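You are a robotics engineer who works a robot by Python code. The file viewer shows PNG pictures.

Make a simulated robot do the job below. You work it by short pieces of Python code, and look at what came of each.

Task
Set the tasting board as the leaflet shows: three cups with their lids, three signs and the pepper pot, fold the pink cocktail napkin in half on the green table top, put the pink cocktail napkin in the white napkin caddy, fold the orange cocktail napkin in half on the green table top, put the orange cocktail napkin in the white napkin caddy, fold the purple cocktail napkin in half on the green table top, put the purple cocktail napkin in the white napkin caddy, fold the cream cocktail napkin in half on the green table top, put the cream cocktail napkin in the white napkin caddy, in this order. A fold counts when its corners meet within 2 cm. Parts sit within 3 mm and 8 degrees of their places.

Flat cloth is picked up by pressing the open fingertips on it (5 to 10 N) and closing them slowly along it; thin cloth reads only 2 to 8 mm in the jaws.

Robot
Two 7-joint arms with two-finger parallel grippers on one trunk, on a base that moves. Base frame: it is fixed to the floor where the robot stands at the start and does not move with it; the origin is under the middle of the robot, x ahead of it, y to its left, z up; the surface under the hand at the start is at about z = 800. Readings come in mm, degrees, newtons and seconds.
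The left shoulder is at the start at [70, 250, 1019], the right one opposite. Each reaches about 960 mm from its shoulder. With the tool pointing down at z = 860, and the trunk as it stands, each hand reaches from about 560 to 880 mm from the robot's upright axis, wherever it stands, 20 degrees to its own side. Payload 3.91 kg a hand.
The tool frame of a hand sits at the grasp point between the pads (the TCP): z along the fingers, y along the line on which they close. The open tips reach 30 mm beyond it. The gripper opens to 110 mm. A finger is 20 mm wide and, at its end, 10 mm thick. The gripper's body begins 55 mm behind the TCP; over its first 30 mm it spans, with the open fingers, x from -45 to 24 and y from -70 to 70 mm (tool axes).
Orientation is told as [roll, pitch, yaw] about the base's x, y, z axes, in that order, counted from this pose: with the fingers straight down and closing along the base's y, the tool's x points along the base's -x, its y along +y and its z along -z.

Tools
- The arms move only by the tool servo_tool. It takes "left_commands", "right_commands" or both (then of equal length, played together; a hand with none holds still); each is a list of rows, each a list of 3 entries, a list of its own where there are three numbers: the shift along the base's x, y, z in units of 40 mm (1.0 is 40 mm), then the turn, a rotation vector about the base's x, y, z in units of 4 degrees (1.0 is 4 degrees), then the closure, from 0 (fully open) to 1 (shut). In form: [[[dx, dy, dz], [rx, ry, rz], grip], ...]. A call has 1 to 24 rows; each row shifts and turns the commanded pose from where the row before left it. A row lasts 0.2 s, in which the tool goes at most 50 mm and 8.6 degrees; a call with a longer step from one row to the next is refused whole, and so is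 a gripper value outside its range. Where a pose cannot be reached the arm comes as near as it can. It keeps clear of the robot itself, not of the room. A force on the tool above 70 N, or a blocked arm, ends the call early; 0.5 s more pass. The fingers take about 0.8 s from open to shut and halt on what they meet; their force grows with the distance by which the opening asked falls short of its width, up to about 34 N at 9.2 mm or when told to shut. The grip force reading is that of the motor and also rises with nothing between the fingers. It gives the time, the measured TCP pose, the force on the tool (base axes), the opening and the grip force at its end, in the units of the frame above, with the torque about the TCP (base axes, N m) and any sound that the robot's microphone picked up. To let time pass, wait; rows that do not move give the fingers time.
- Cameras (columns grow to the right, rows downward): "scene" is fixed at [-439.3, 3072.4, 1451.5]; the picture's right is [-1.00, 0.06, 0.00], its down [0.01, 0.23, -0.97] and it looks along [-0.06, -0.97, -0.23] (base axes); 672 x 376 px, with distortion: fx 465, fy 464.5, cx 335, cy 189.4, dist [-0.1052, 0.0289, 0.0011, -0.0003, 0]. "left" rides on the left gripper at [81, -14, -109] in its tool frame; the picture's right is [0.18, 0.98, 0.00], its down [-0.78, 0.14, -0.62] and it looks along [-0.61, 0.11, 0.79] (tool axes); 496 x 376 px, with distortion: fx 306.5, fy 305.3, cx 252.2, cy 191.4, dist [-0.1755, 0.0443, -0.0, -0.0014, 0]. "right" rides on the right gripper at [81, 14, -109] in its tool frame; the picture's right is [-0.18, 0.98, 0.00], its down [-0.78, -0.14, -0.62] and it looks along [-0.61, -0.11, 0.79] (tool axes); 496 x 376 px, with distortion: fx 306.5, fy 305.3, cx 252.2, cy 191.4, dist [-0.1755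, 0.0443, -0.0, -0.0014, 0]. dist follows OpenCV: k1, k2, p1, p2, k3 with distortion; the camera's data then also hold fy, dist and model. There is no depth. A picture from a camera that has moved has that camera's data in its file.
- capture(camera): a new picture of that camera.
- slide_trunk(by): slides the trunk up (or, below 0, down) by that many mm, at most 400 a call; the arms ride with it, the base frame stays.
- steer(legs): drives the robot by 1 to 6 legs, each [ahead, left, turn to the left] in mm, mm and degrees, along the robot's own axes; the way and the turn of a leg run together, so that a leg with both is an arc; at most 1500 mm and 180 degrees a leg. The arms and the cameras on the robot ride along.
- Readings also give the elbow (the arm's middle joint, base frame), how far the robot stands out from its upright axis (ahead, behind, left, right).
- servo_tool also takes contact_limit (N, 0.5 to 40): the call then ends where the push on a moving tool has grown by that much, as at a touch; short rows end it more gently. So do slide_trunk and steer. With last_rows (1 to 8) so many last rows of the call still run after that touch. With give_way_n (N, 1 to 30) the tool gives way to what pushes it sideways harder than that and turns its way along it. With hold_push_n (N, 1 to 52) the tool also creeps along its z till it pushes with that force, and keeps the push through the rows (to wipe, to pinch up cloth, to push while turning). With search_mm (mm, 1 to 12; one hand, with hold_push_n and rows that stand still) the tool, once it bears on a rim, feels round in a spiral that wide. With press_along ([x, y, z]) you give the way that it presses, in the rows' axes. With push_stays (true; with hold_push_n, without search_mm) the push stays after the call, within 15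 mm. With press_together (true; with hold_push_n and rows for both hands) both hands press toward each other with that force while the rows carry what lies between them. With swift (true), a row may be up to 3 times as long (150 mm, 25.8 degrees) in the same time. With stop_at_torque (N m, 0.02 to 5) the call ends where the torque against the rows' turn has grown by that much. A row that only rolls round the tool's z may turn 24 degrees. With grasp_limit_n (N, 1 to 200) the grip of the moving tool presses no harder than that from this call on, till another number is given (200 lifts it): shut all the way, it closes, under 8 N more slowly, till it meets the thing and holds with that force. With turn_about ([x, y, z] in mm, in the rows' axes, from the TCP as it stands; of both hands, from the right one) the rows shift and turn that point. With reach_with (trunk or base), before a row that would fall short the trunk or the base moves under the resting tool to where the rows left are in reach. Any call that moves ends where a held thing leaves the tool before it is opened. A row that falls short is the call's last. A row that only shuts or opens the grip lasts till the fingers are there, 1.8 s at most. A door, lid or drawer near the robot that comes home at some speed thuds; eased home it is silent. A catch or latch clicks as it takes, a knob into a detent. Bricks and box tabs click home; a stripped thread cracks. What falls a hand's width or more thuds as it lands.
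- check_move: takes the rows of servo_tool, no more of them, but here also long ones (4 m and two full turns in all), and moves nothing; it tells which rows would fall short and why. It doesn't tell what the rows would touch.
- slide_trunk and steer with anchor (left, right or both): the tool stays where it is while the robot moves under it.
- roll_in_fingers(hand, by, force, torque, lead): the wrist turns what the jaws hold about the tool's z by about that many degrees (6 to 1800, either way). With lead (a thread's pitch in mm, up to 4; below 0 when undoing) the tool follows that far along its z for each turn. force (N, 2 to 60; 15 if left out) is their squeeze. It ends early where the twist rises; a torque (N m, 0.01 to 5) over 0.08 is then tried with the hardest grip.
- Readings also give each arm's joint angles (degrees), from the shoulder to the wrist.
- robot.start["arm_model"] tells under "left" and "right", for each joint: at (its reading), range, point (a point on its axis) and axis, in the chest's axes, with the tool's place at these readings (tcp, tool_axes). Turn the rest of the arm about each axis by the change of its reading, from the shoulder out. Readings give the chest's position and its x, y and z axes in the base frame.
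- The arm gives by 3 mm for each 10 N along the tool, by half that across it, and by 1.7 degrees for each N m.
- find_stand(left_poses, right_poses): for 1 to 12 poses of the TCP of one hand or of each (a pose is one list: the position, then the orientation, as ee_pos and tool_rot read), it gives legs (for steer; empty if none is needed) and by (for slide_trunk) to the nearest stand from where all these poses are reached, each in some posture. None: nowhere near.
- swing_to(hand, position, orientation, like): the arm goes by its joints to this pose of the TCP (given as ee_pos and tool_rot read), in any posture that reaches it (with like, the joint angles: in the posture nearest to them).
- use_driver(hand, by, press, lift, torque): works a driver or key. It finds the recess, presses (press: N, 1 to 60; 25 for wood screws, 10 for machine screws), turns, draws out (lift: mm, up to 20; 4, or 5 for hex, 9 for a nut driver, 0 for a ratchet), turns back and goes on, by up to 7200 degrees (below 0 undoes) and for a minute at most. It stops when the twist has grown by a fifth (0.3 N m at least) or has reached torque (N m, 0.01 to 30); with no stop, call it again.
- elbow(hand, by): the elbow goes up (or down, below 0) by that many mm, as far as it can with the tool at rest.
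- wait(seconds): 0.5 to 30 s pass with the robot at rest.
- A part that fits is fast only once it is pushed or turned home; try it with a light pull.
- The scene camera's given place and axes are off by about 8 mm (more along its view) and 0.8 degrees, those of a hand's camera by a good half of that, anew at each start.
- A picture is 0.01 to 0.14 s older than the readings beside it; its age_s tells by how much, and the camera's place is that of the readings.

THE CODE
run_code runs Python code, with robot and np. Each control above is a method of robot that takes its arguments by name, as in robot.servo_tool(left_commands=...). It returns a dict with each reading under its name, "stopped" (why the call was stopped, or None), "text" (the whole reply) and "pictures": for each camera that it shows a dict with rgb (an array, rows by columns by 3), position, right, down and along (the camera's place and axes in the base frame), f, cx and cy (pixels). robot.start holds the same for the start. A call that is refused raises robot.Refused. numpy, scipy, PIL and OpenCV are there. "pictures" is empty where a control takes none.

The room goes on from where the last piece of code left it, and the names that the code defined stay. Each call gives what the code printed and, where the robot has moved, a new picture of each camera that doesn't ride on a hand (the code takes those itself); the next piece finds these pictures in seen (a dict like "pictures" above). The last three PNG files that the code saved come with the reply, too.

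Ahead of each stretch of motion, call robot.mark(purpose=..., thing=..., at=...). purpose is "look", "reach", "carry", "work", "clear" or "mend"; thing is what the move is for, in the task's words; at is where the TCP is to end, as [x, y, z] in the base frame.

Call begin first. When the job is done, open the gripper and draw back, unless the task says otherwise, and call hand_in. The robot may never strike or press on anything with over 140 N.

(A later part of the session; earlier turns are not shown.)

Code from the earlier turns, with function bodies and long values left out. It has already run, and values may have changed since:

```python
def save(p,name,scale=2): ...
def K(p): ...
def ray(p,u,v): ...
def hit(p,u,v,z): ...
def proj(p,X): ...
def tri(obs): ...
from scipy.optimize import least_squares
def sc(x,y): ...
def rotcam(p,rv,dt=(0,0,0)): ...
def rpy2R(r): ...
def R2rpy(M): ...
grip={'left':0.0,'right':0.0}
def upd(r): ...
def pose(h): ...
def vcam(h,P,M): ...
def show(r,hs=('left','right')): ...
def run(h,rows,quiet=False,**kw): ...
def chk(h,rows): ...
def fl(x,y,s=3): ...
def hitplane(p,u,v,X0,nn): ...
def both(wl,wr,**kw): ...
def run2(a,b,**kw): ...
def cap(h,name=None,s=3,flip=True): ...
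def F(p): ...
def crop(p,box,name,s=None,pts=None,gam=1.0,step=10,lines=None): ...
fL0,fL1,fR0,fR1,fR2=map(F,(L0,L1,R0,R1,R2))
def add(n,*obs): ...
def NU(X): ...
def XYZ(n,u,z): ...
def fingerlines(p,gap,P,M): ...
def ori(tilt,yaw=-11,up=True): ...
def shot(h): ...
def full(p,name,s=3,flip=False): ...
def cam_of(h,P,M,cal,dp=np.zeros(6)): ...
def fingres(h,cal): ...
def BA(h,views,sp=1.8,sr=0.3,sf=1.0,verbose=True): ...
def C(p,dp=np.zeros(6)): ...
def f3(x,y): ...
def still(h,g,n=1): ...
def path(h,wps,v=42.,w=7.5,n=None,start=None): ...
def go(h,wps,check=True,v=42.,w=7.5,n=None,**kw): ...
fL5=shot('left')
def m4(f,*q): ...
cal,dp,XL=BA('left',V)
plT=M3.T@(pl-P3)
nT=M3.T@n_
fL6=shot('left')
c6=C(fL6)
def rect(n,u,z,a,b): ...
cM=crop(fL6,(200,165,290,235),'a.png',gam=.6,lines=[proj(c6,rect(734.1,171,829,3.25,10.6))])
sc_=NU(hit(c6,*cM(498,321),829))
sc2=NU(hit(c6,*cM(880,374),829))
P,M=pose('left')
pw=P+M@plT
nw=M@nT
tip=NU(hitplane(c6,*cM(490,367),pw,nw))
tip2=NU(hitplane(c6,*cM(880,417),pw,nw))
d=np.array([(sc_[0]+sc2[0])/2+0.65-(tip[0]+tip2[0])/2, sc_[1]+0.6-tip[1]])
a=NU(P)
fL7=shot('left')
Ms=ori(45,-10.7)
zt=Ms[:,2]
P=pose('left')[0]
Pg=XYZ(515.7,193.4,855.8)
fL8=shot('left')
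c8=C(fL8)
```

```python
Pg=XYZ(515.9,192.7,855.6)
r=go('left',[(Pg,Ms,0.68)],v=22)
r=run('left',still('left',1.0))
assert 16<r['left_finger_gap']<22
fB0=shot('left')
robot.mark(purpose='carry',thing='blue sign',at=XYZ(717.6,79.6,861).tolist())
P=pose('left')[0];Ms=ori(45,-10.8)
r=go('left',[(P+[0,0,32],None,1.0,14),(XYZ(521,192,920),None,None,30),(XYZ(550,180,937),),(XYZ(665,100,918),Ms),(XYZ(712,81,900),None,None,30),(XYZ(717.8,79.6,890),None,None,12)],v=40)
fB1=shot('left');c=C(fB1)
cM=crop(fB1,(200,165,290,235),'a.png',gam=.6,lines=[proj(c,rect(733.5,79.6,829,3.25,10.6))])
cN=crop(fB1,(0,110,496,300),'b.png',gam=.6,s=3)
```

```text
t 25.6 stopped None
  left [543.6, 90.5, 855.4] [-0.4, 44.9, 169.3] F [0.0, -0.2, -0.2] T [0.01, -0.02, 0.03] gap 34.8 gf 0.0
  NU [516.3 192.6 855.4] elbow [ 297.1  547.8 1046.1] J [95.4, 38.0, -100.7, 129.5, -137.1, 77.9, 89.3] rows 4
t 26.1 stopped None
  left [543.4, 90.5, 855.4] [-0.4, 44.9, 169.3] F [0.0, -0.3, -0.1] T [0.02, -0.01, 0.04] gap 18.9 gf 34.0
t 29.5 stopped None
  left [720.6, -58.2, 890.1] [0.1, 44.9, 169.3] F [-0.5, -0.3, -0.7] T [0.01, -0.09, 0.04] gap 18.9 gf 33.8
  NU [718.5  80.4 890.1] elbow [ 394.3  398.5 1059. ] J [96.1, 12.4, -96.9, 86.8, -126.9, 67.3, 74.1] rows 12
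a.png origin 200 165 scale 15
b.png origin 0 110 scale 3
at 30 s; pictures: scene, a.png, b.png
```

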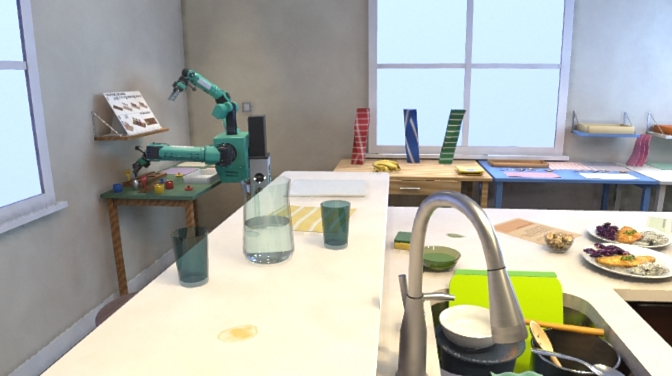

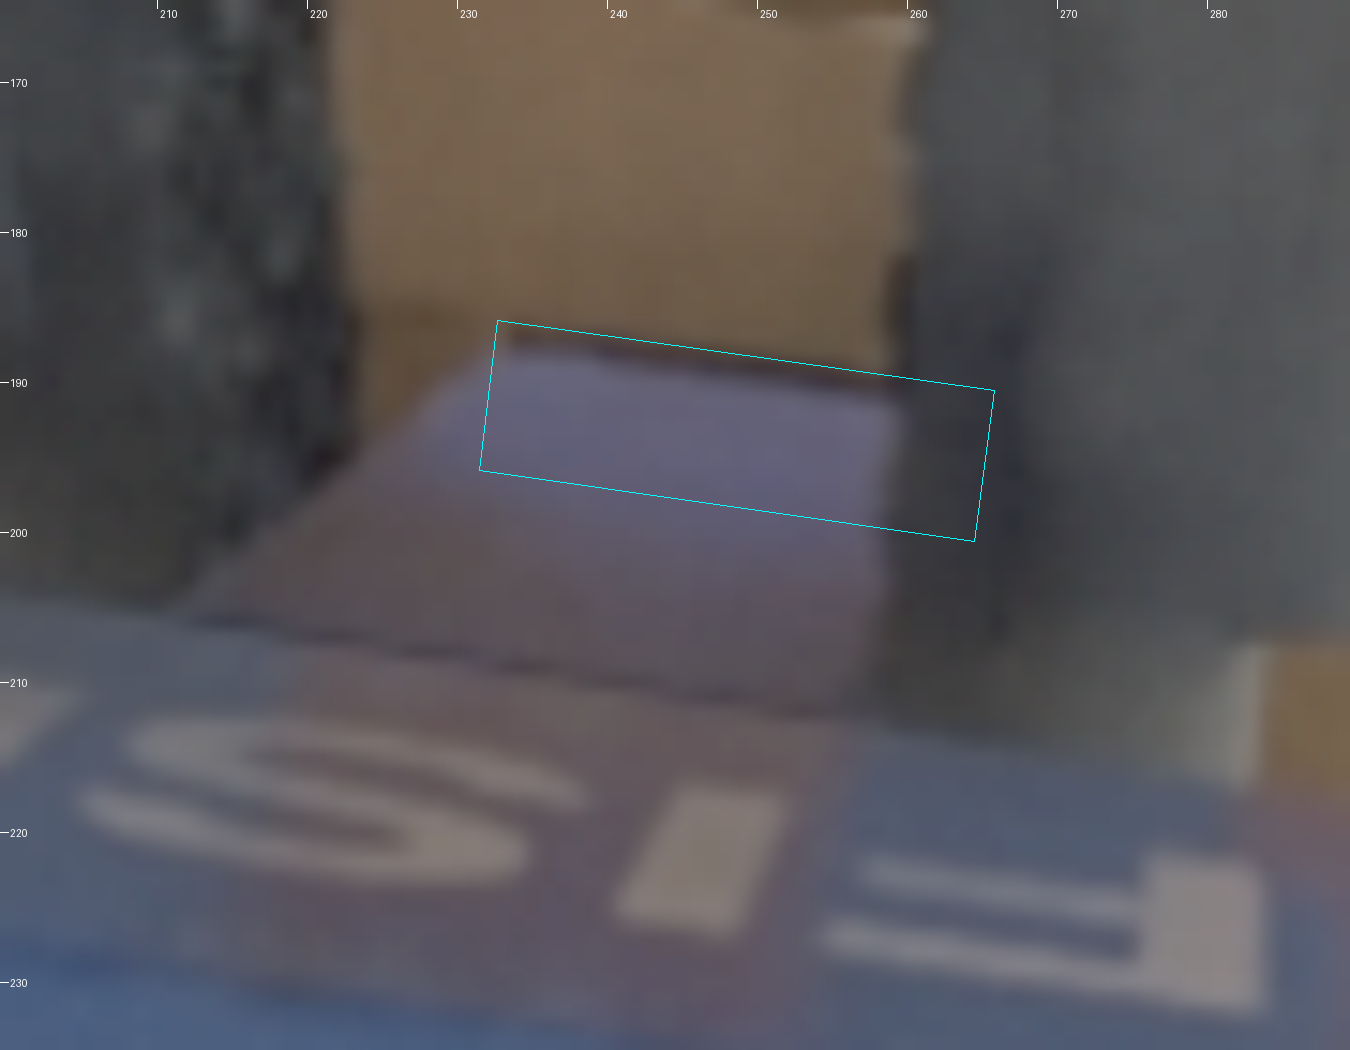

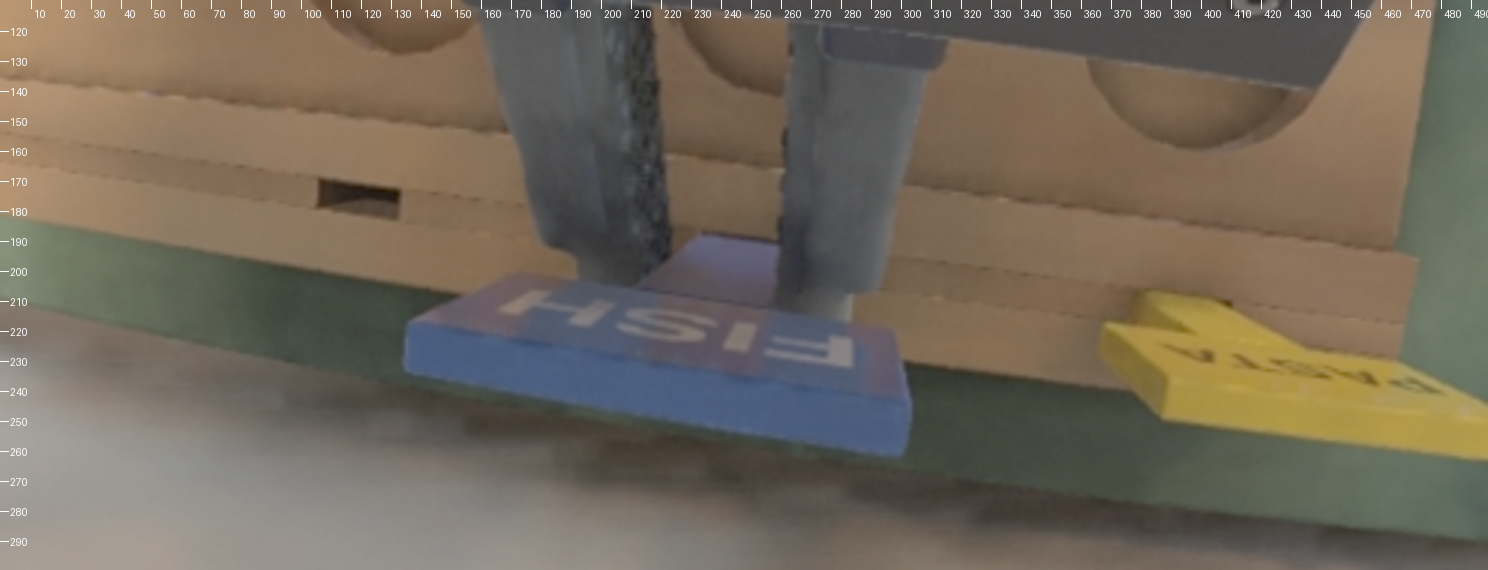

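```python
a=NU(pose('left')[0]);d=[0.55,0.4]
r=go('left',[(XYZ(a[0]+d[0],a[1]+d[1],887),None,None,3),(XYZ(a[0]+d[0],a[1]+d[1],856),None,None,5)],contact_limit=4)
fB2=shot('left');full(fB2,'l.png',s=2)
```

```text
t 30.8 stopped stopped in row 4 (left hand): the force on the tool changed by as much as was asked; the commanded pose now lies on the row's line, as far along as the tool got
  left [720.5, -58.0, 884.3] [0.1, 44.9, 169.3] F [-0.2, -0.5, 0.1] T [0.04, -0.03, 0.06] gap 18.9 gf 34.2
  NU [718.3  80.5 884.3] elbow [ 394.1  399.7 1054.9] J [95.6, 12.4, -97.1, 86.8, -127.5, 67.1, 74.3] rows 9
at 31 s; pictures: scene, l.png
```

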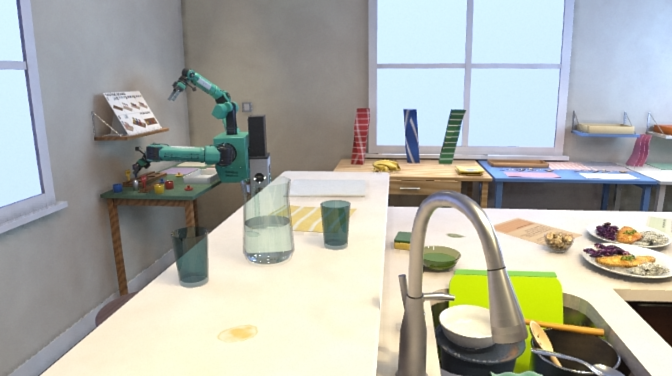

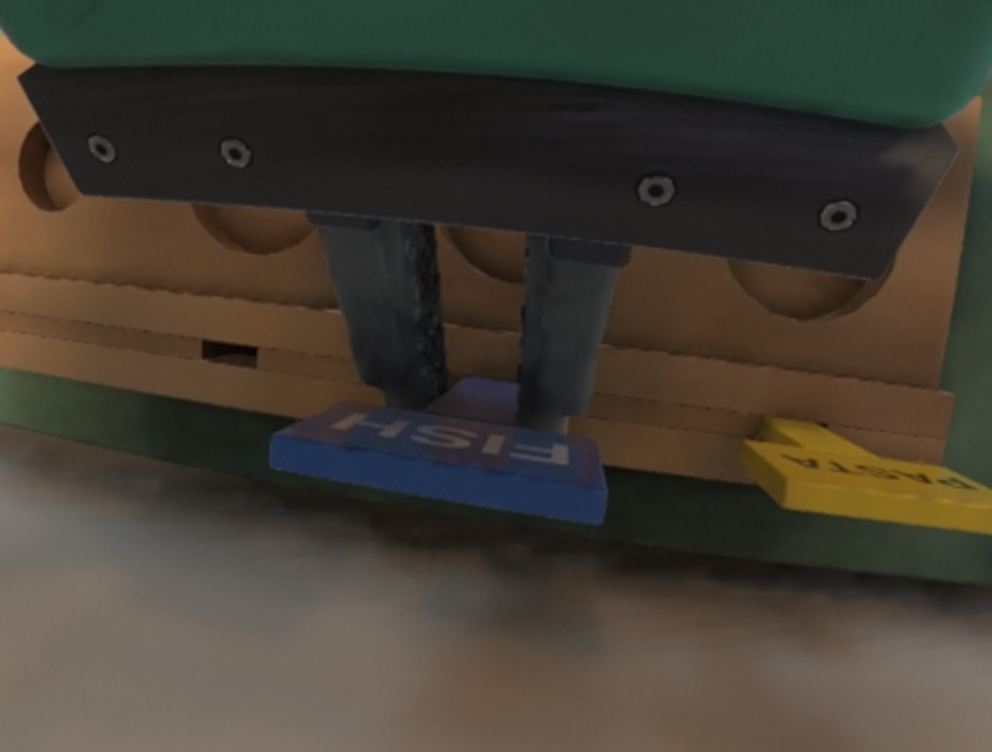

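```python
cM=crop(fB2,(200,165,290,235),'a.png',gam=.5)
```

```text
a.png origin 200 165 scale 15
at 31 s; pictures: a.png
```

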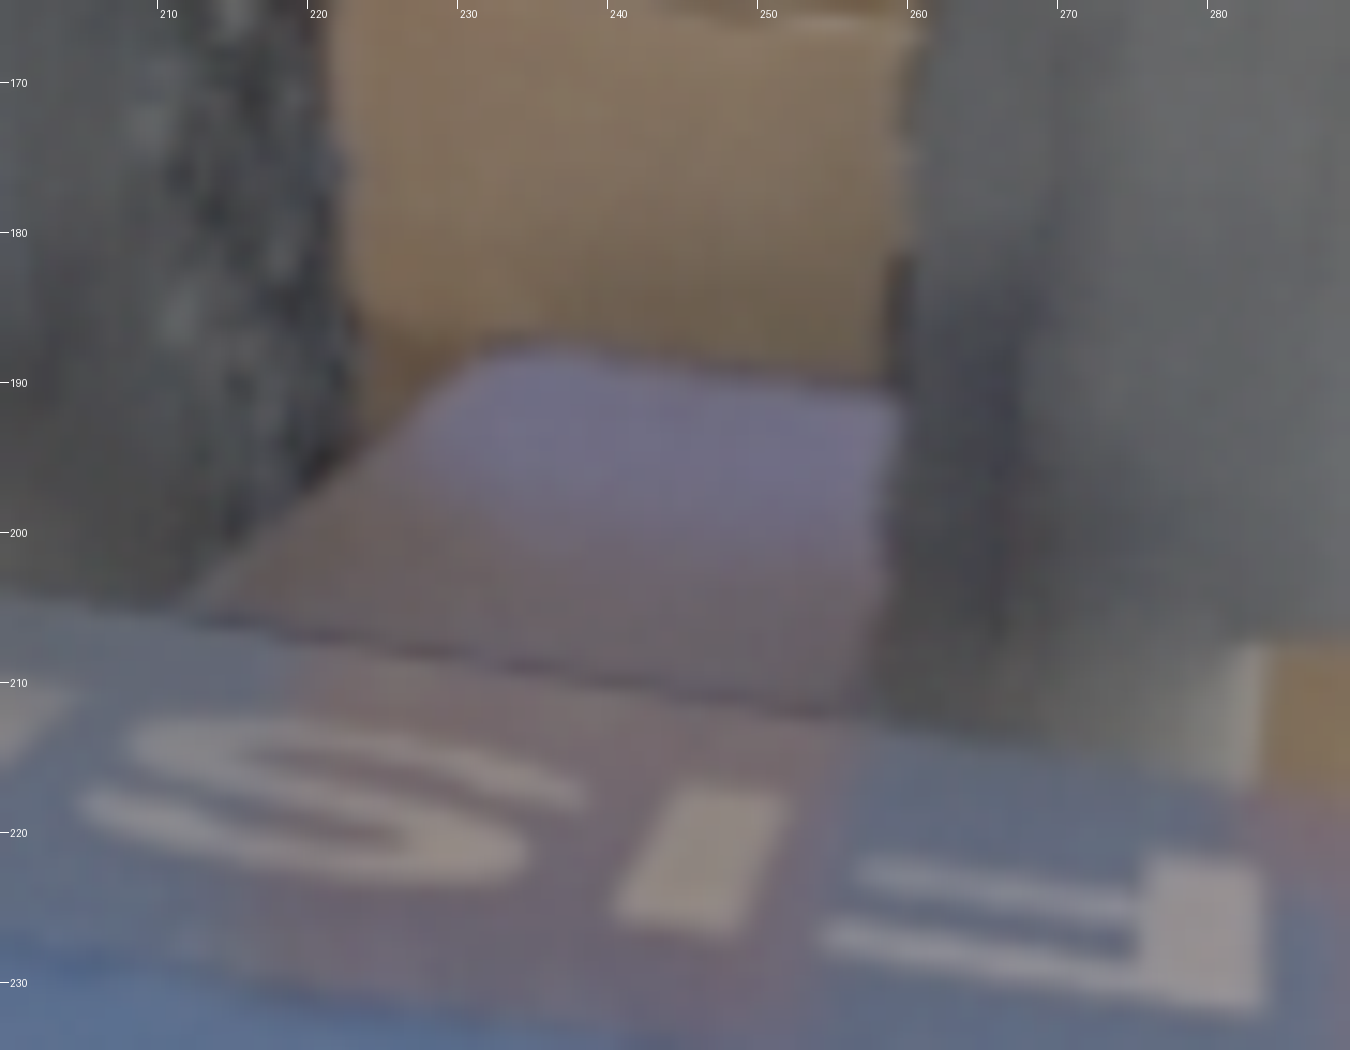

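```python
a=NU(pose('left')[0]);d=[1.1,0.3]
r=go('left',[(XYZ(a[0]+d[0],a[1]+d[1],a[2]),None,None,1),(XYZ(a[0]+d[0],a[1]+d[1],a[2]-3),None,None,2),(XYZ(a[0]+d[0],a[1]+d[1],856),None,None,5)],contact_limit=4)
fB2=shot('left');cM=crop(fB2,(100,130,400,280),'a.png',gam=.6)
```

```text
t 33.4 stopped stopped in row 10 (left hand): the force on the tool changed by as much as was asked; the commanded pose now lies on the row's line, as far along as the tool got
  left [721.2, -58.0, 861.0] [0.0, 45.1, 169.2] F [-0.6, -0.2, 0.3] T [0.02, -0.08, 0.06] gap 18.9 gf 34.3
  NU [719.   80.7 861. ] elbow [ 396.3  398.  1041. ] J [93.6, 12.2, -97.9, 86.6, -129.9, 66.2, 75.5] rows 10
a.png origin 100 130 scale 4
at 33 s; pictures: scene, a.png
```

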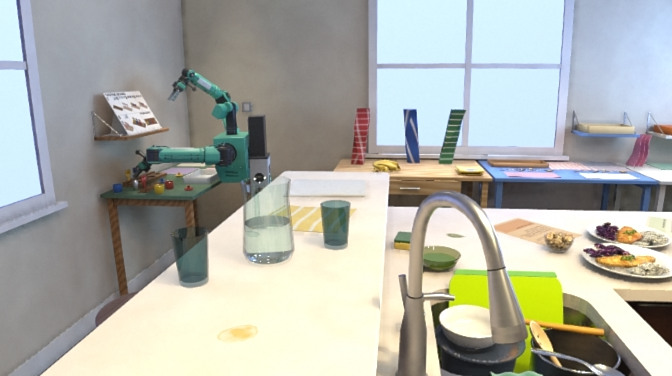

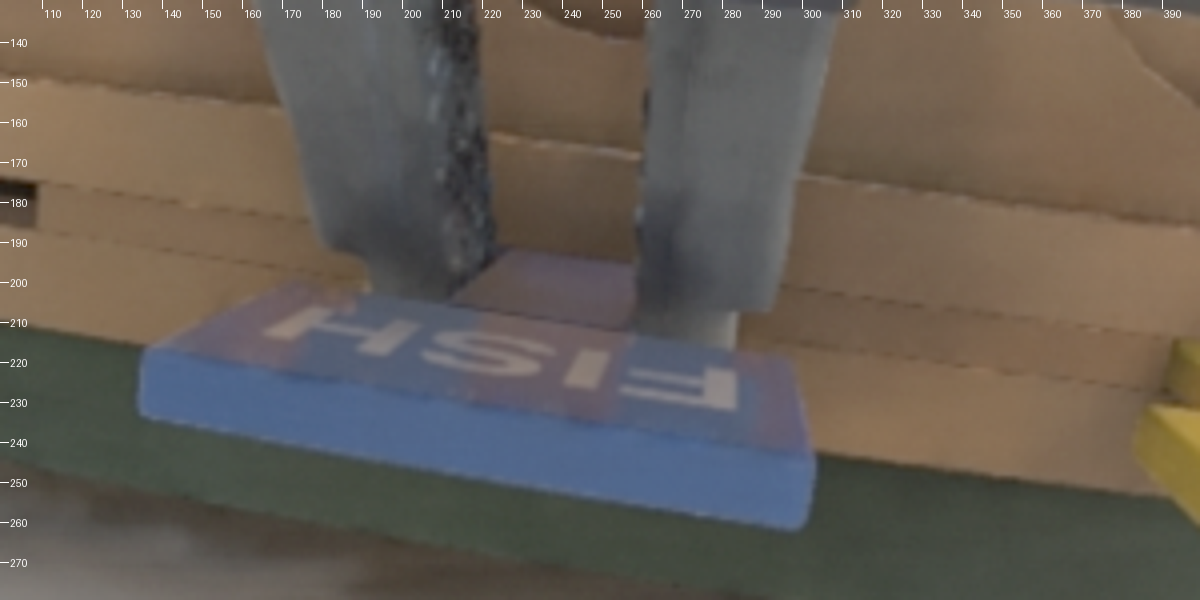

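```python
robot.mark(purpose='clear',thing='blue sign',at=XYZ(687,81,893).tolist())
r=run('left',still('left',0.66),quiet=True)
robot.mark(purpose='reach',thing='red sign',at=XYZ(515.3,326.4,855.6).tolist())
Ms=ori(45,-10.7);zt=Ms[:,2]
P=pose('left')[0];Pg=XYZ(515.3,326.4,855.8)
r=go('left',[(P-45*zt,None,0.66,22),(XYZ(620,130,935),),(XYZ(500,280,940),),(XYZ(478,318,922),None,None,30),(Pg-52*zt,Ms,0.66,25)],v=42)
fL9=shot('left');c8=C(fL9)
_=crop(fL9,(0,100,496,376),'l.png',s=3,pts=proj(c8,[XL[k] for k in('redTL','redTR','rackTFR','rackTFL','pepTop')]))
```

```text
t 37.8 stopped None
  left [531.9, 229.3, 892.5] [0.0, 45.0, 169.3] F [-0.6, -0.2, -0.1] T [0.02, -0.06, 0.04] gap 37.7 gf 0.1
  NU [478.4 326.6 892.5] elbow [ 144.6  639.3 1042.1] J [97.6, 63.6, -96.6, 135.9, -129.5, 68.4, 70.5] rows 14
l.png origin 0 100 scale 3
at 38 s; pictures: scene, l.png
```

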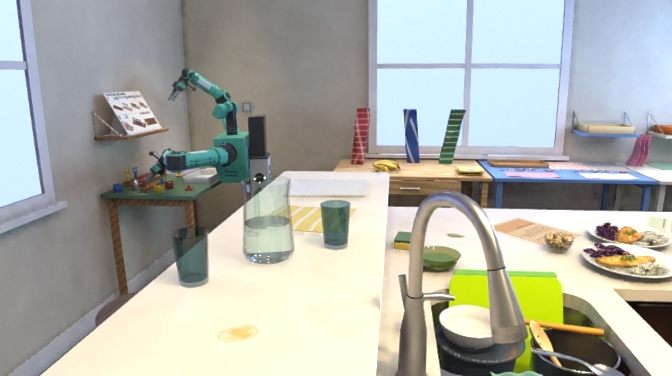

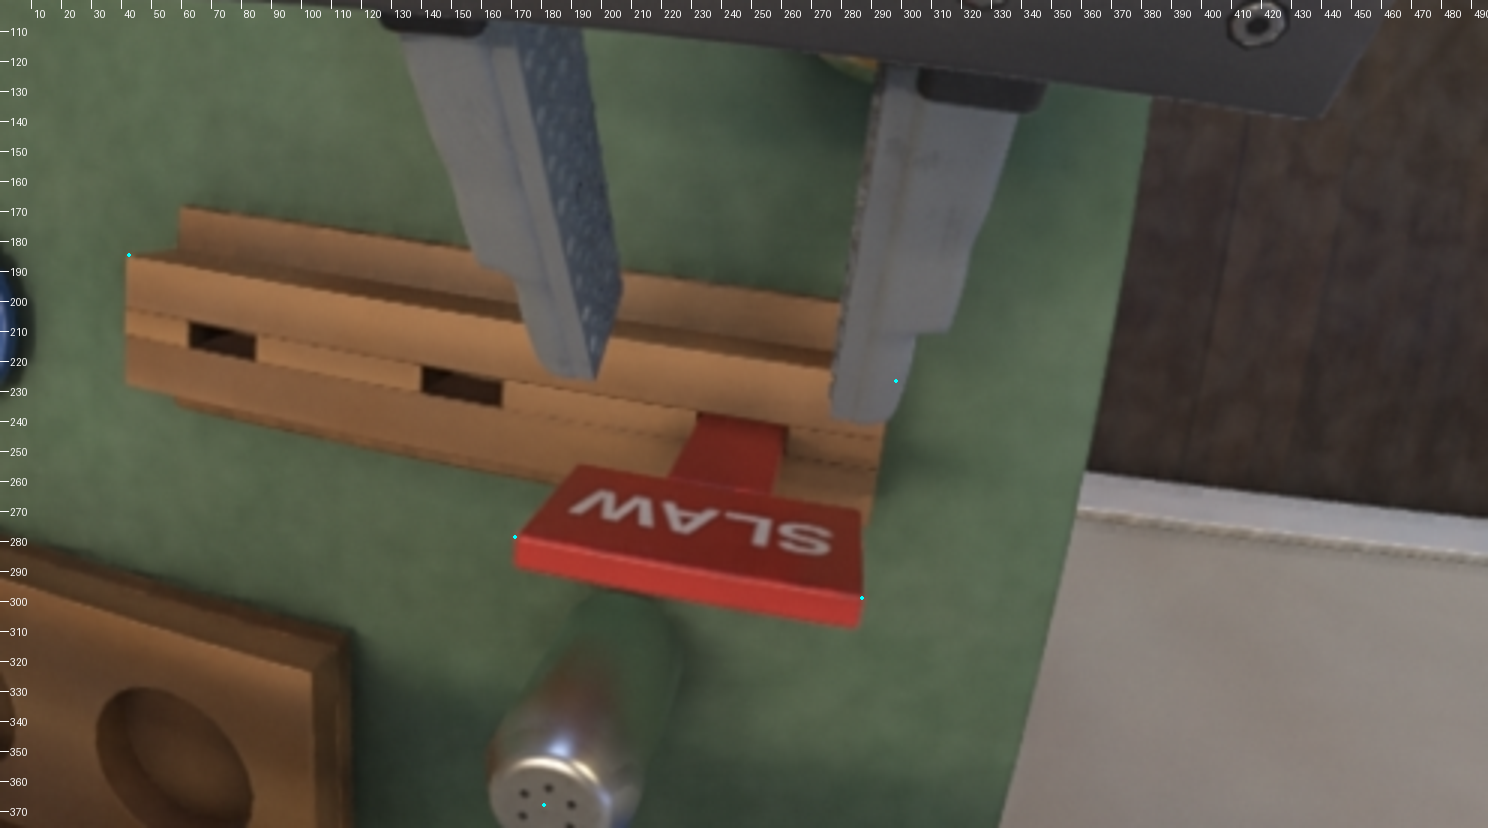

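```python
mid=NU((XL['redTL']+XL['redTR'])/2);print(mid)
Pg=XYZ(515.2,mid[1]+0.2,855.6)
r=go('left',[(Pg,Ms,0.68)],v=22)
r=run('left',still('left',1.0))
assert 16<r['left_finger_gap']<22
robot.mark(purpose='carry',thing='red sign',at=XYZ(718.5,-9.6,861).tolist())
P=pose('left')[0];Ms=ori(45,-10.8)
r=go('left',[(P+[0,0,32],None,1.0,14),(XYZ(517,320,920),None,None,30),(XYZ(535,270,935),),(XYZ(665,15,918),Ms),(XYZ(712,-8,900),None,None,30),(XYZ(718.5,-9.8,890),None,None,12)],v=42)
fC1=shot('left');c=C(fC1)
cM=crop(fC1,(200,165,290,235),'a.png',gam=.6)
cN=crop(fC1,(0,50,496,300),'b.png',gam=.6,s=3)
```

```text
[528.3 327.9 895.2]
t 39.0 stopped None
  left [568.9, 223.4, 855.9] [0.0, 44.9, 169.3] F [-0.2, -0.1, 0.0] T [0.0, -0.03, 0.03] gap 34.8 gf 0.0
  NU [515.8 327.8 855.9] elbow [ 169.9  629.9 1030.2] J [93.7, 59.9, -99.2, 129.6, -134.7, 64.2, 71.1] rows 4
t 39.5 stopped None
  left [568.7, 223.7, 855.8] [0.1, 44.9, 169.3] F [-0.3, -0.2, 0.0] T [0.01, -0.03, 0.02] gap 18.9 gf 33.8
t 43.8 stopped None
  left [703.1, -146.9, 889.9] [-0.2, 45.0, 169.1] F [-0.4, -0.4, -0.4] T [0.03, -0.07, 0.05] gap 18.9 gf 33.6
  NU [718.2 -10.  889.9] elbow [ 415.4  320.2 1053. ] J [95.1, 0.7, -95.6, 78.8, -127.7, 70.7, 76.4] rows 16
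a.png origin 200 165 scale 15
b.png origin 0 50 scale 3
at 44 s; pictures: scene, a.png, b.png
```

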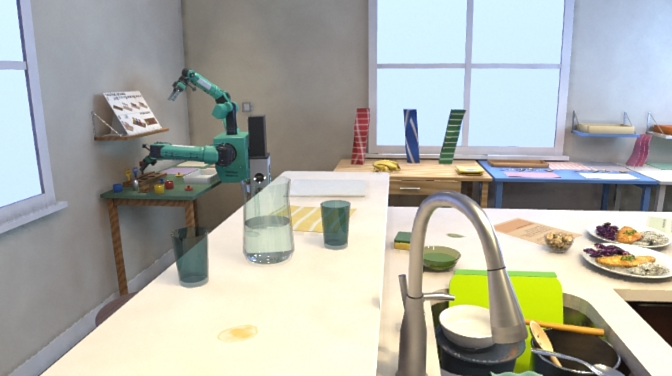

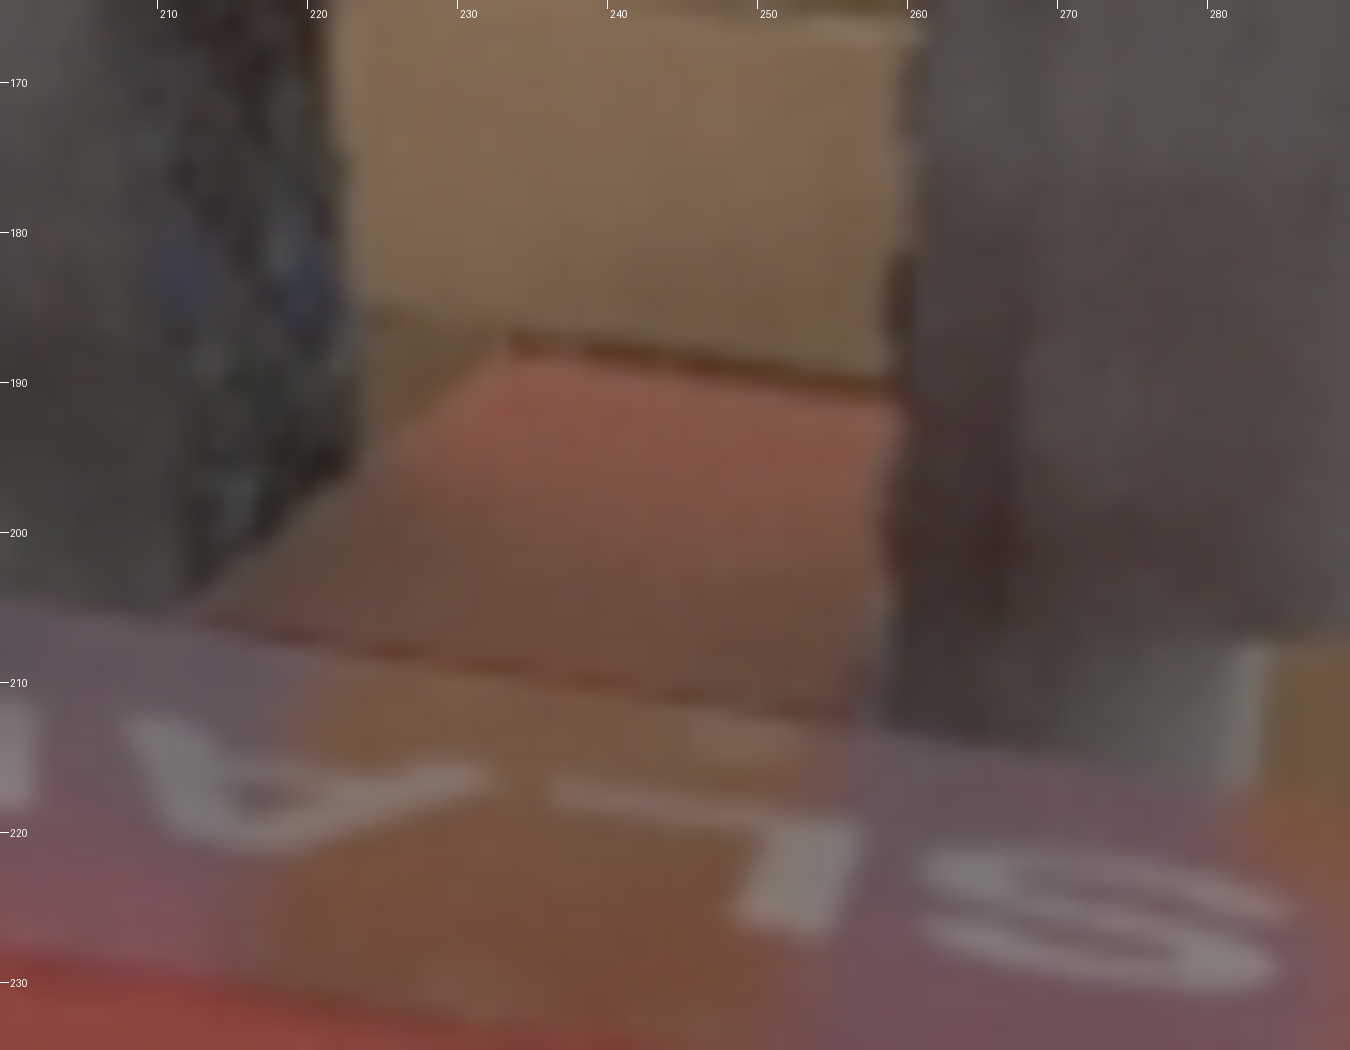

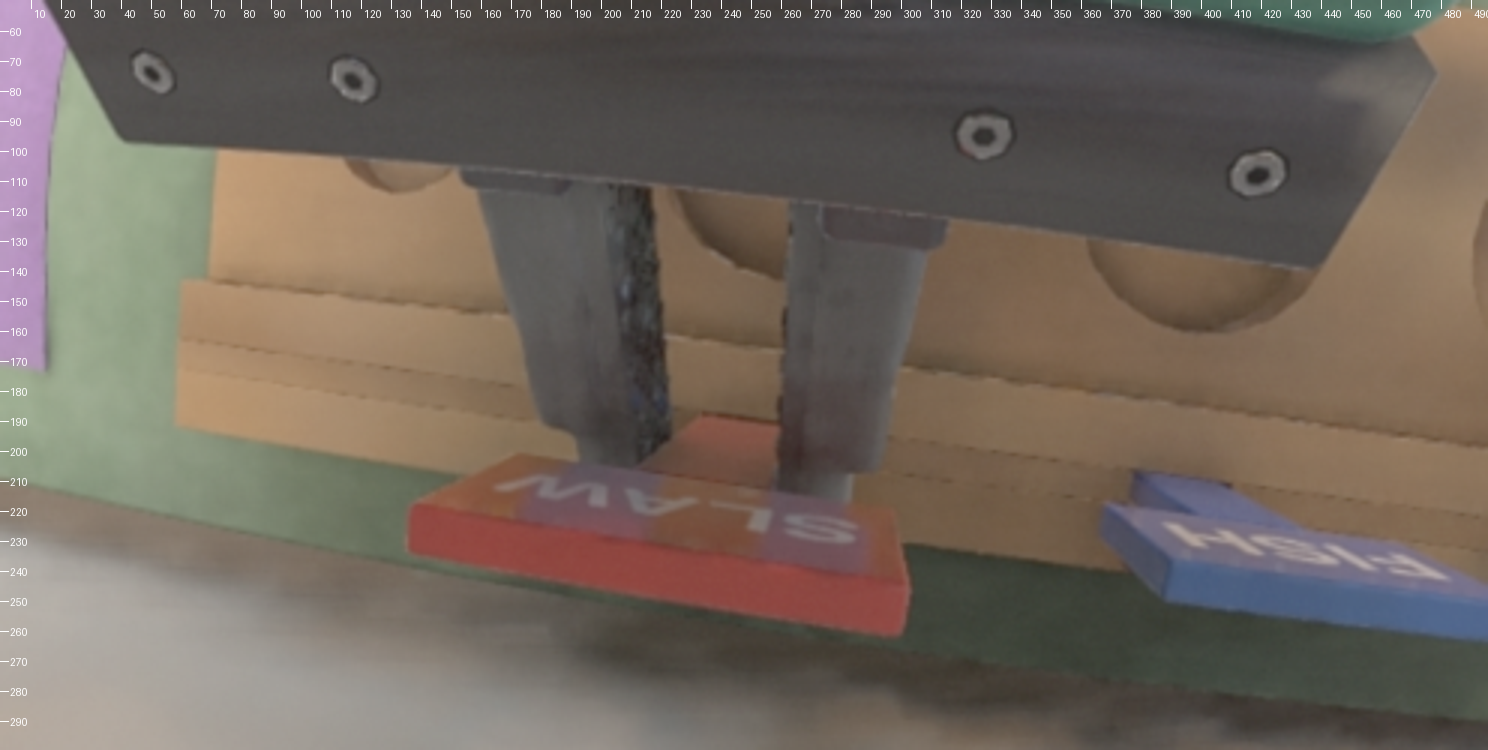

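```python
a=NU(pose('left')[0]);d=[1.3,0.4]
r=go('left',[(XYZ(a[0]+d[0],a[1]+d[1],887),None,None,3),(XYZ(a[0]+d[0],a[1]+d[1],856),None,None,5)],contact_limit=4)
fC2=shot('left');cM=crop(fC2,(100,130,400,280),'a.png',gam=.6)
```

```text
t 45.1 stopped stopped in row 4 (left hand): the force on the tool changed by as much as was asked; the commanded pose now lies on the row's line, as far along as the tool got
  left [705.3, -146.9, 884.9] [-0.2, 45.1, 169.2] F [0.1, -0.9, 0.8] T [0.03, -0.09, 0.08] gap 18.9 gf 34.1
  NU [720.4  -9.6 884.9] elbow [ 415.6  320.2 1049. ] J [94.7, 0.7, -95.7, 78.5, -128.2, 70.4, 76.4] rows 9
a.png origin 100 130 scale 4
at 45 s; pictures: scene, a.png
```

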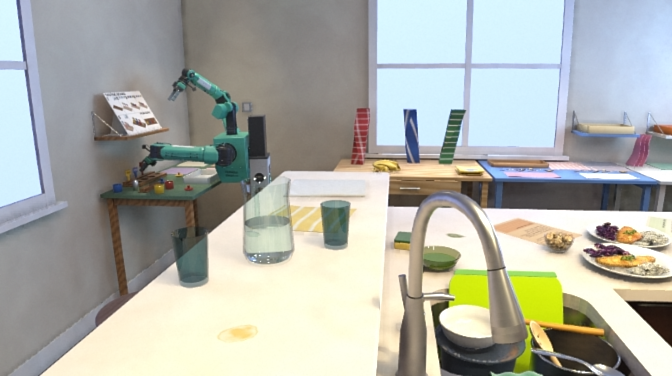

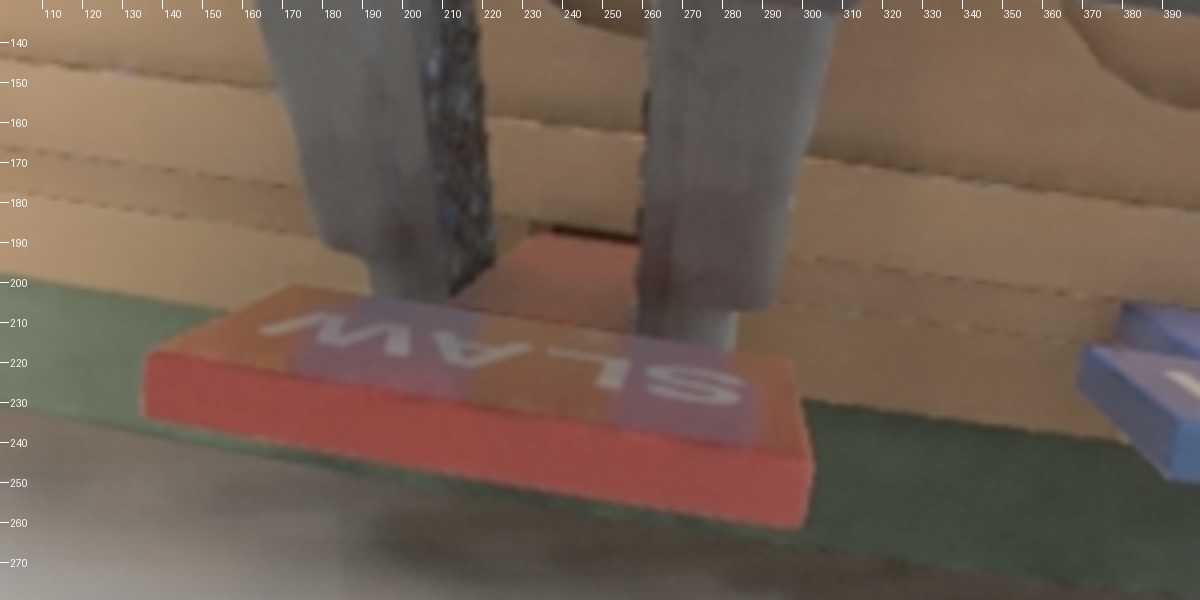

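```python
a=NU(pose('left')[0]);d=[-1.2,0.0]
r=go('left',[(XYZ(a[0]+d[0],a[1]+d[1],a[2]),None,None,1),(XYZ(a[0]+d[0],a[1]+d[1],a[2]-3),None,None,2),(XYZ(a[0]+d[0],a[1]+d[1],856),None,None,5)],contact_limit=4)
fC2=shot('left');cM=crop(fC2,(100,130,400,280),'a.png',gam=.6)
```

```text
t 47.7 stopped stopped in row 10 (left hand): the force on the tool changed by as much as was asked; the commanded pose now lies on the row's line, as far along as the tool got
  left [704.2, -145.9, 861.2] [-0.1, 45.1, 169.2] F [-0.1, -0.5, 0.7] T [-0.05, -0.08, 0.01] gap 18.9 gf 34.3
  NU [719.1  -8.9 861.2] elbow [ 416.6  320.5 1036. ] J [92.8, 0.7, -96.8, 78.7, -130.2, 69.5, 77.7] rows 10
a.png origin 100 130 scale 4
at 48 s; pictures: scene, a.png
```

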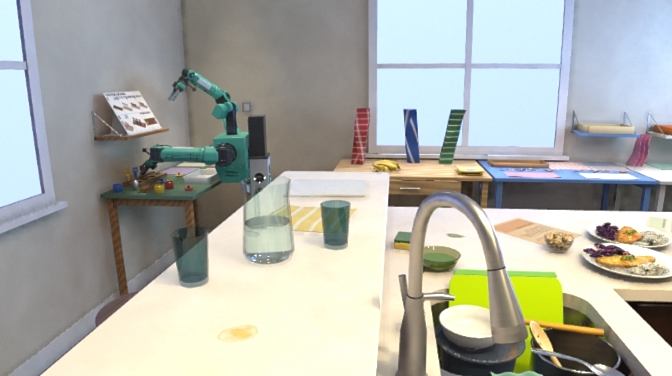

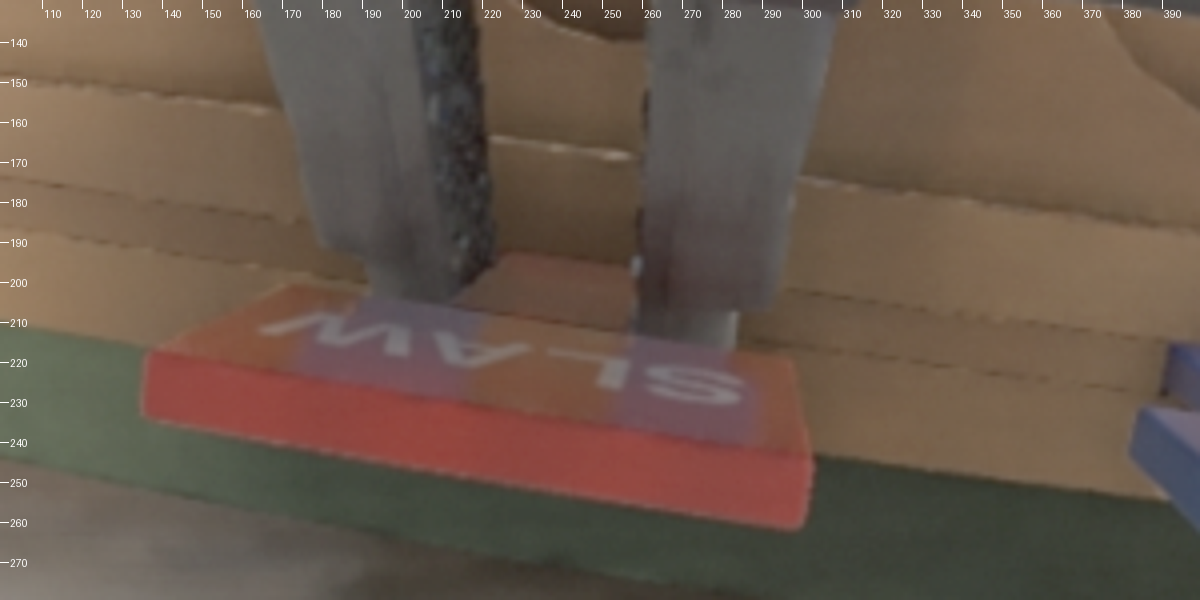

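```python
zt=pose('left')[1][:,2];P=pose('left')[0]
Mc=ori(25,-11);zc=Mc[:,2]
Pg=XYZ(407,349,847)
wps=[(P-45*zt,None,0.66,22),(XYZ(610,90,928),ori(38),0.5),(XYZ(440,310,928),Mc,0.28),(Pg-65*zc,Mc,0.25,30)]
grip['left']=0.66
chk('left',path('left',wps+[(Pg,)]))
grip['left']=1.0
robot.mark(purpose='clear',thing='red sign',at=XYZ(687,-9,893).tolist())
r=run('left',still('left',0.66),quiet=True)
robot.mark(purpose='reach',thing='yellow cup',at=Pg.tolist())
r=go('left',wps,v=44)
fY0=shot('left');full(fY0,'l.png')
```

```text
every row is in reach
t 52.8 stopped None
  left [438.8, 269.8, 906.0] [0.2, 25.2, 168.8] F [-0.4, -0.4, -0.1] T [0.04, -0.06, 0.03] gap 81.0 gf 0.1
  NU [379.3 348.6 906. ] elbow [  88.1  652.8 1044.2] J [99.5, 72.0, -87.4, 141.1, -100.6, 81.5, 59.1] rows 16
at 53 s; pictures: scene, l.png
```

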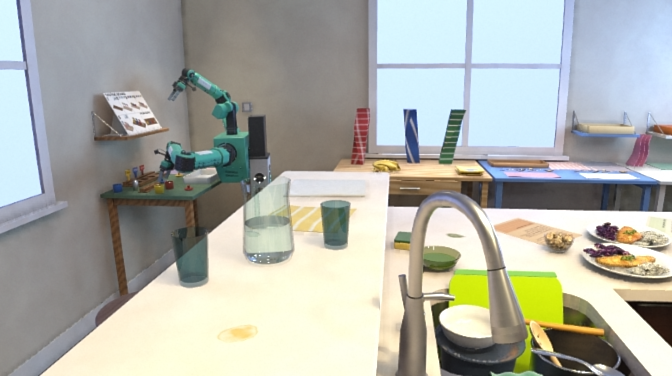

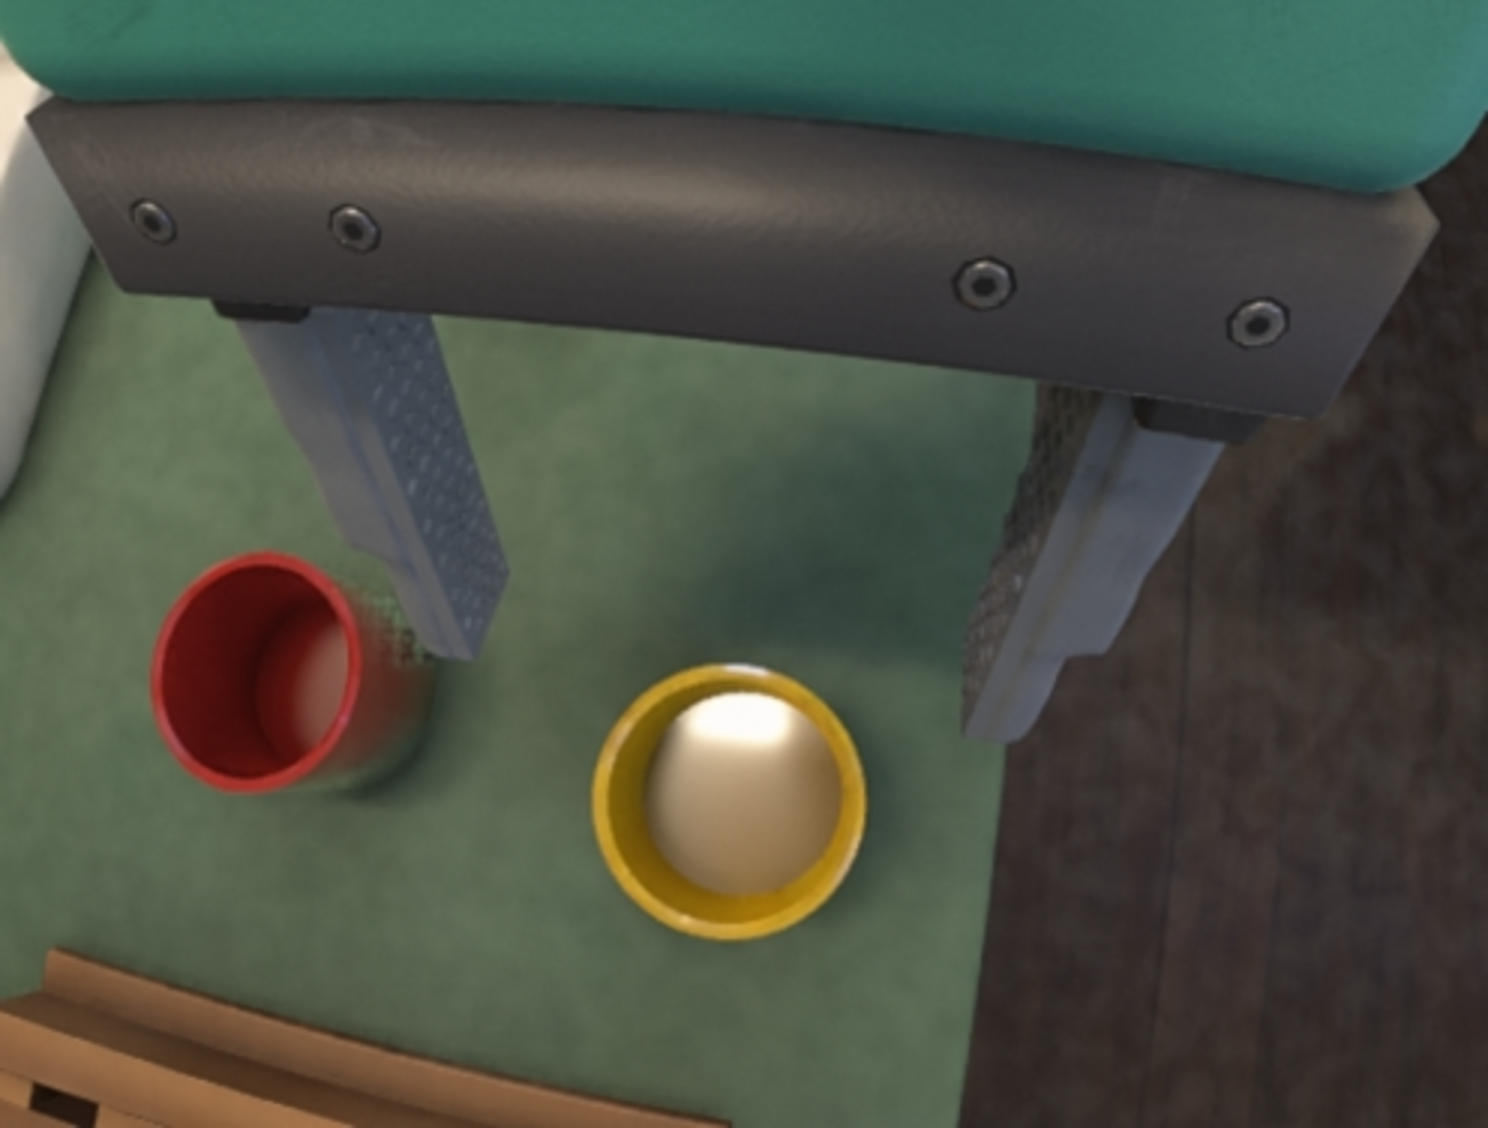

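```python
def fitcirc(obs,z=None,r=None,z0=844):
    p0=np.mean([NU(hit(obs[0][0],u,v,z or z0)) for u,v in obs[0][1]],0)
    def res(x):
        zz=z if z is not None else x[2];rr=r if r is not None else x[3];out=[]
        for c,pts in obs:
            for u,v in pts:
                q=NU(hit(c,u,v,zz));out.append(np.hypot(q[0]-x[0],q[1]-x[1])-rr)
        return np.array(out+[1e-4*(x[2]-z0),1e-4*(x[3]-27)])
    s=least_squares(res,[p0[0],p0[1],z0,27.]);x=s.x
    if z is not None:x[2]=z
    if r is not None:x[3]=r
    return x,np.abs(s.fun).max()
def P3_(*q): return [f3(*x) for x in q]
def circ(n,u,z,r): return [XYZ(n+r*np.cos(t),u+r*np.sin(t),z) for t in np.linspace(0,2*np.pi,61)]
cy=C(fY0);c1=C(fL1,dp[1]);c5=C(fL5)
print('ycup',fitcirc([(cy,P3_((592,800),(730,662),(868,800),(728,941),(632,703),(828,705),(826,900),(632,900))),(c1,P3_((381,850),(465,769),(536,835),(455,917)))]))
print('rcup',fitcirc([(cy,P3_((150,685),(265,550),(362,665),(248,794))),(c1,P3_((682,888),(765,811),(843,888),(762,967)))]))
print('h2',fitcirc([(c5,P3_((299,465),(400,365),(495,480),(397,582)))],z=818))
print('h3',fitcirc([(c5,P3_((50,430),(126,340),(202,445),(128,536)))],z=818))
print('bcup',fitcirc([(c5,P3_((1317,810),(1402,901),(1445,677),(1350,718),(1345,876),(1487,877)))],z=843))
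```

```text
ycup (array([418.7, 350.1, 840.5,  28.6]), np.float64(0.854158224163001))
rcup (array([409.2, 238.3, 842.3,  28.2]), np.float64(0.45860732430678297))
h2 (array([671.9,  79.6, 818. ,  29. ]), np.float64(0.03449763861906163))
h3 (array([672.2, -11. , 818. ,  29. ]), np.float64(0.0210098742420044))
bcup (array([708.2, 344.5, 843. ,  28.2]), np.float64(0.680940468481154))
at 53 s; pictures: none, as the robot has not moved
```

```python
Pg=XYZ(409,350.1,846)
r=go('left',[(Pg-25*zc,Mc,0.28),(Pg,Mc,0.33,15)],v=25)
r=run('left',still('left',1.0),grasp_limit_n=18)
fY1=shot('left');full(fY1,'l.png')
```

```text
t 54.2 stopped None
  left [468.2, 265.1, 845.4] [-0.1, 24.9, 169.2] F [0.0, -0.3, 0.0] T [0.03, -0.01, 0.02] gap 74.7 gf 0.0
  NU [409.  349.6 845.4] elbow [ 110.1  648.8 1027.1] J [93.0, 68.9, -93.4, 137.4, -111.3, 75.9, 60.5] rows 5
t 55.5 stopped None
  left [468.5, 265.6, 845.5] [0.1, 24.7, 169.2] F [-0.4, -0.5, -0.3] T [-0.02, -0.08, 0.0] gap 55.5 gf 16.9
at 56 s; pictures: scene, l.png
```

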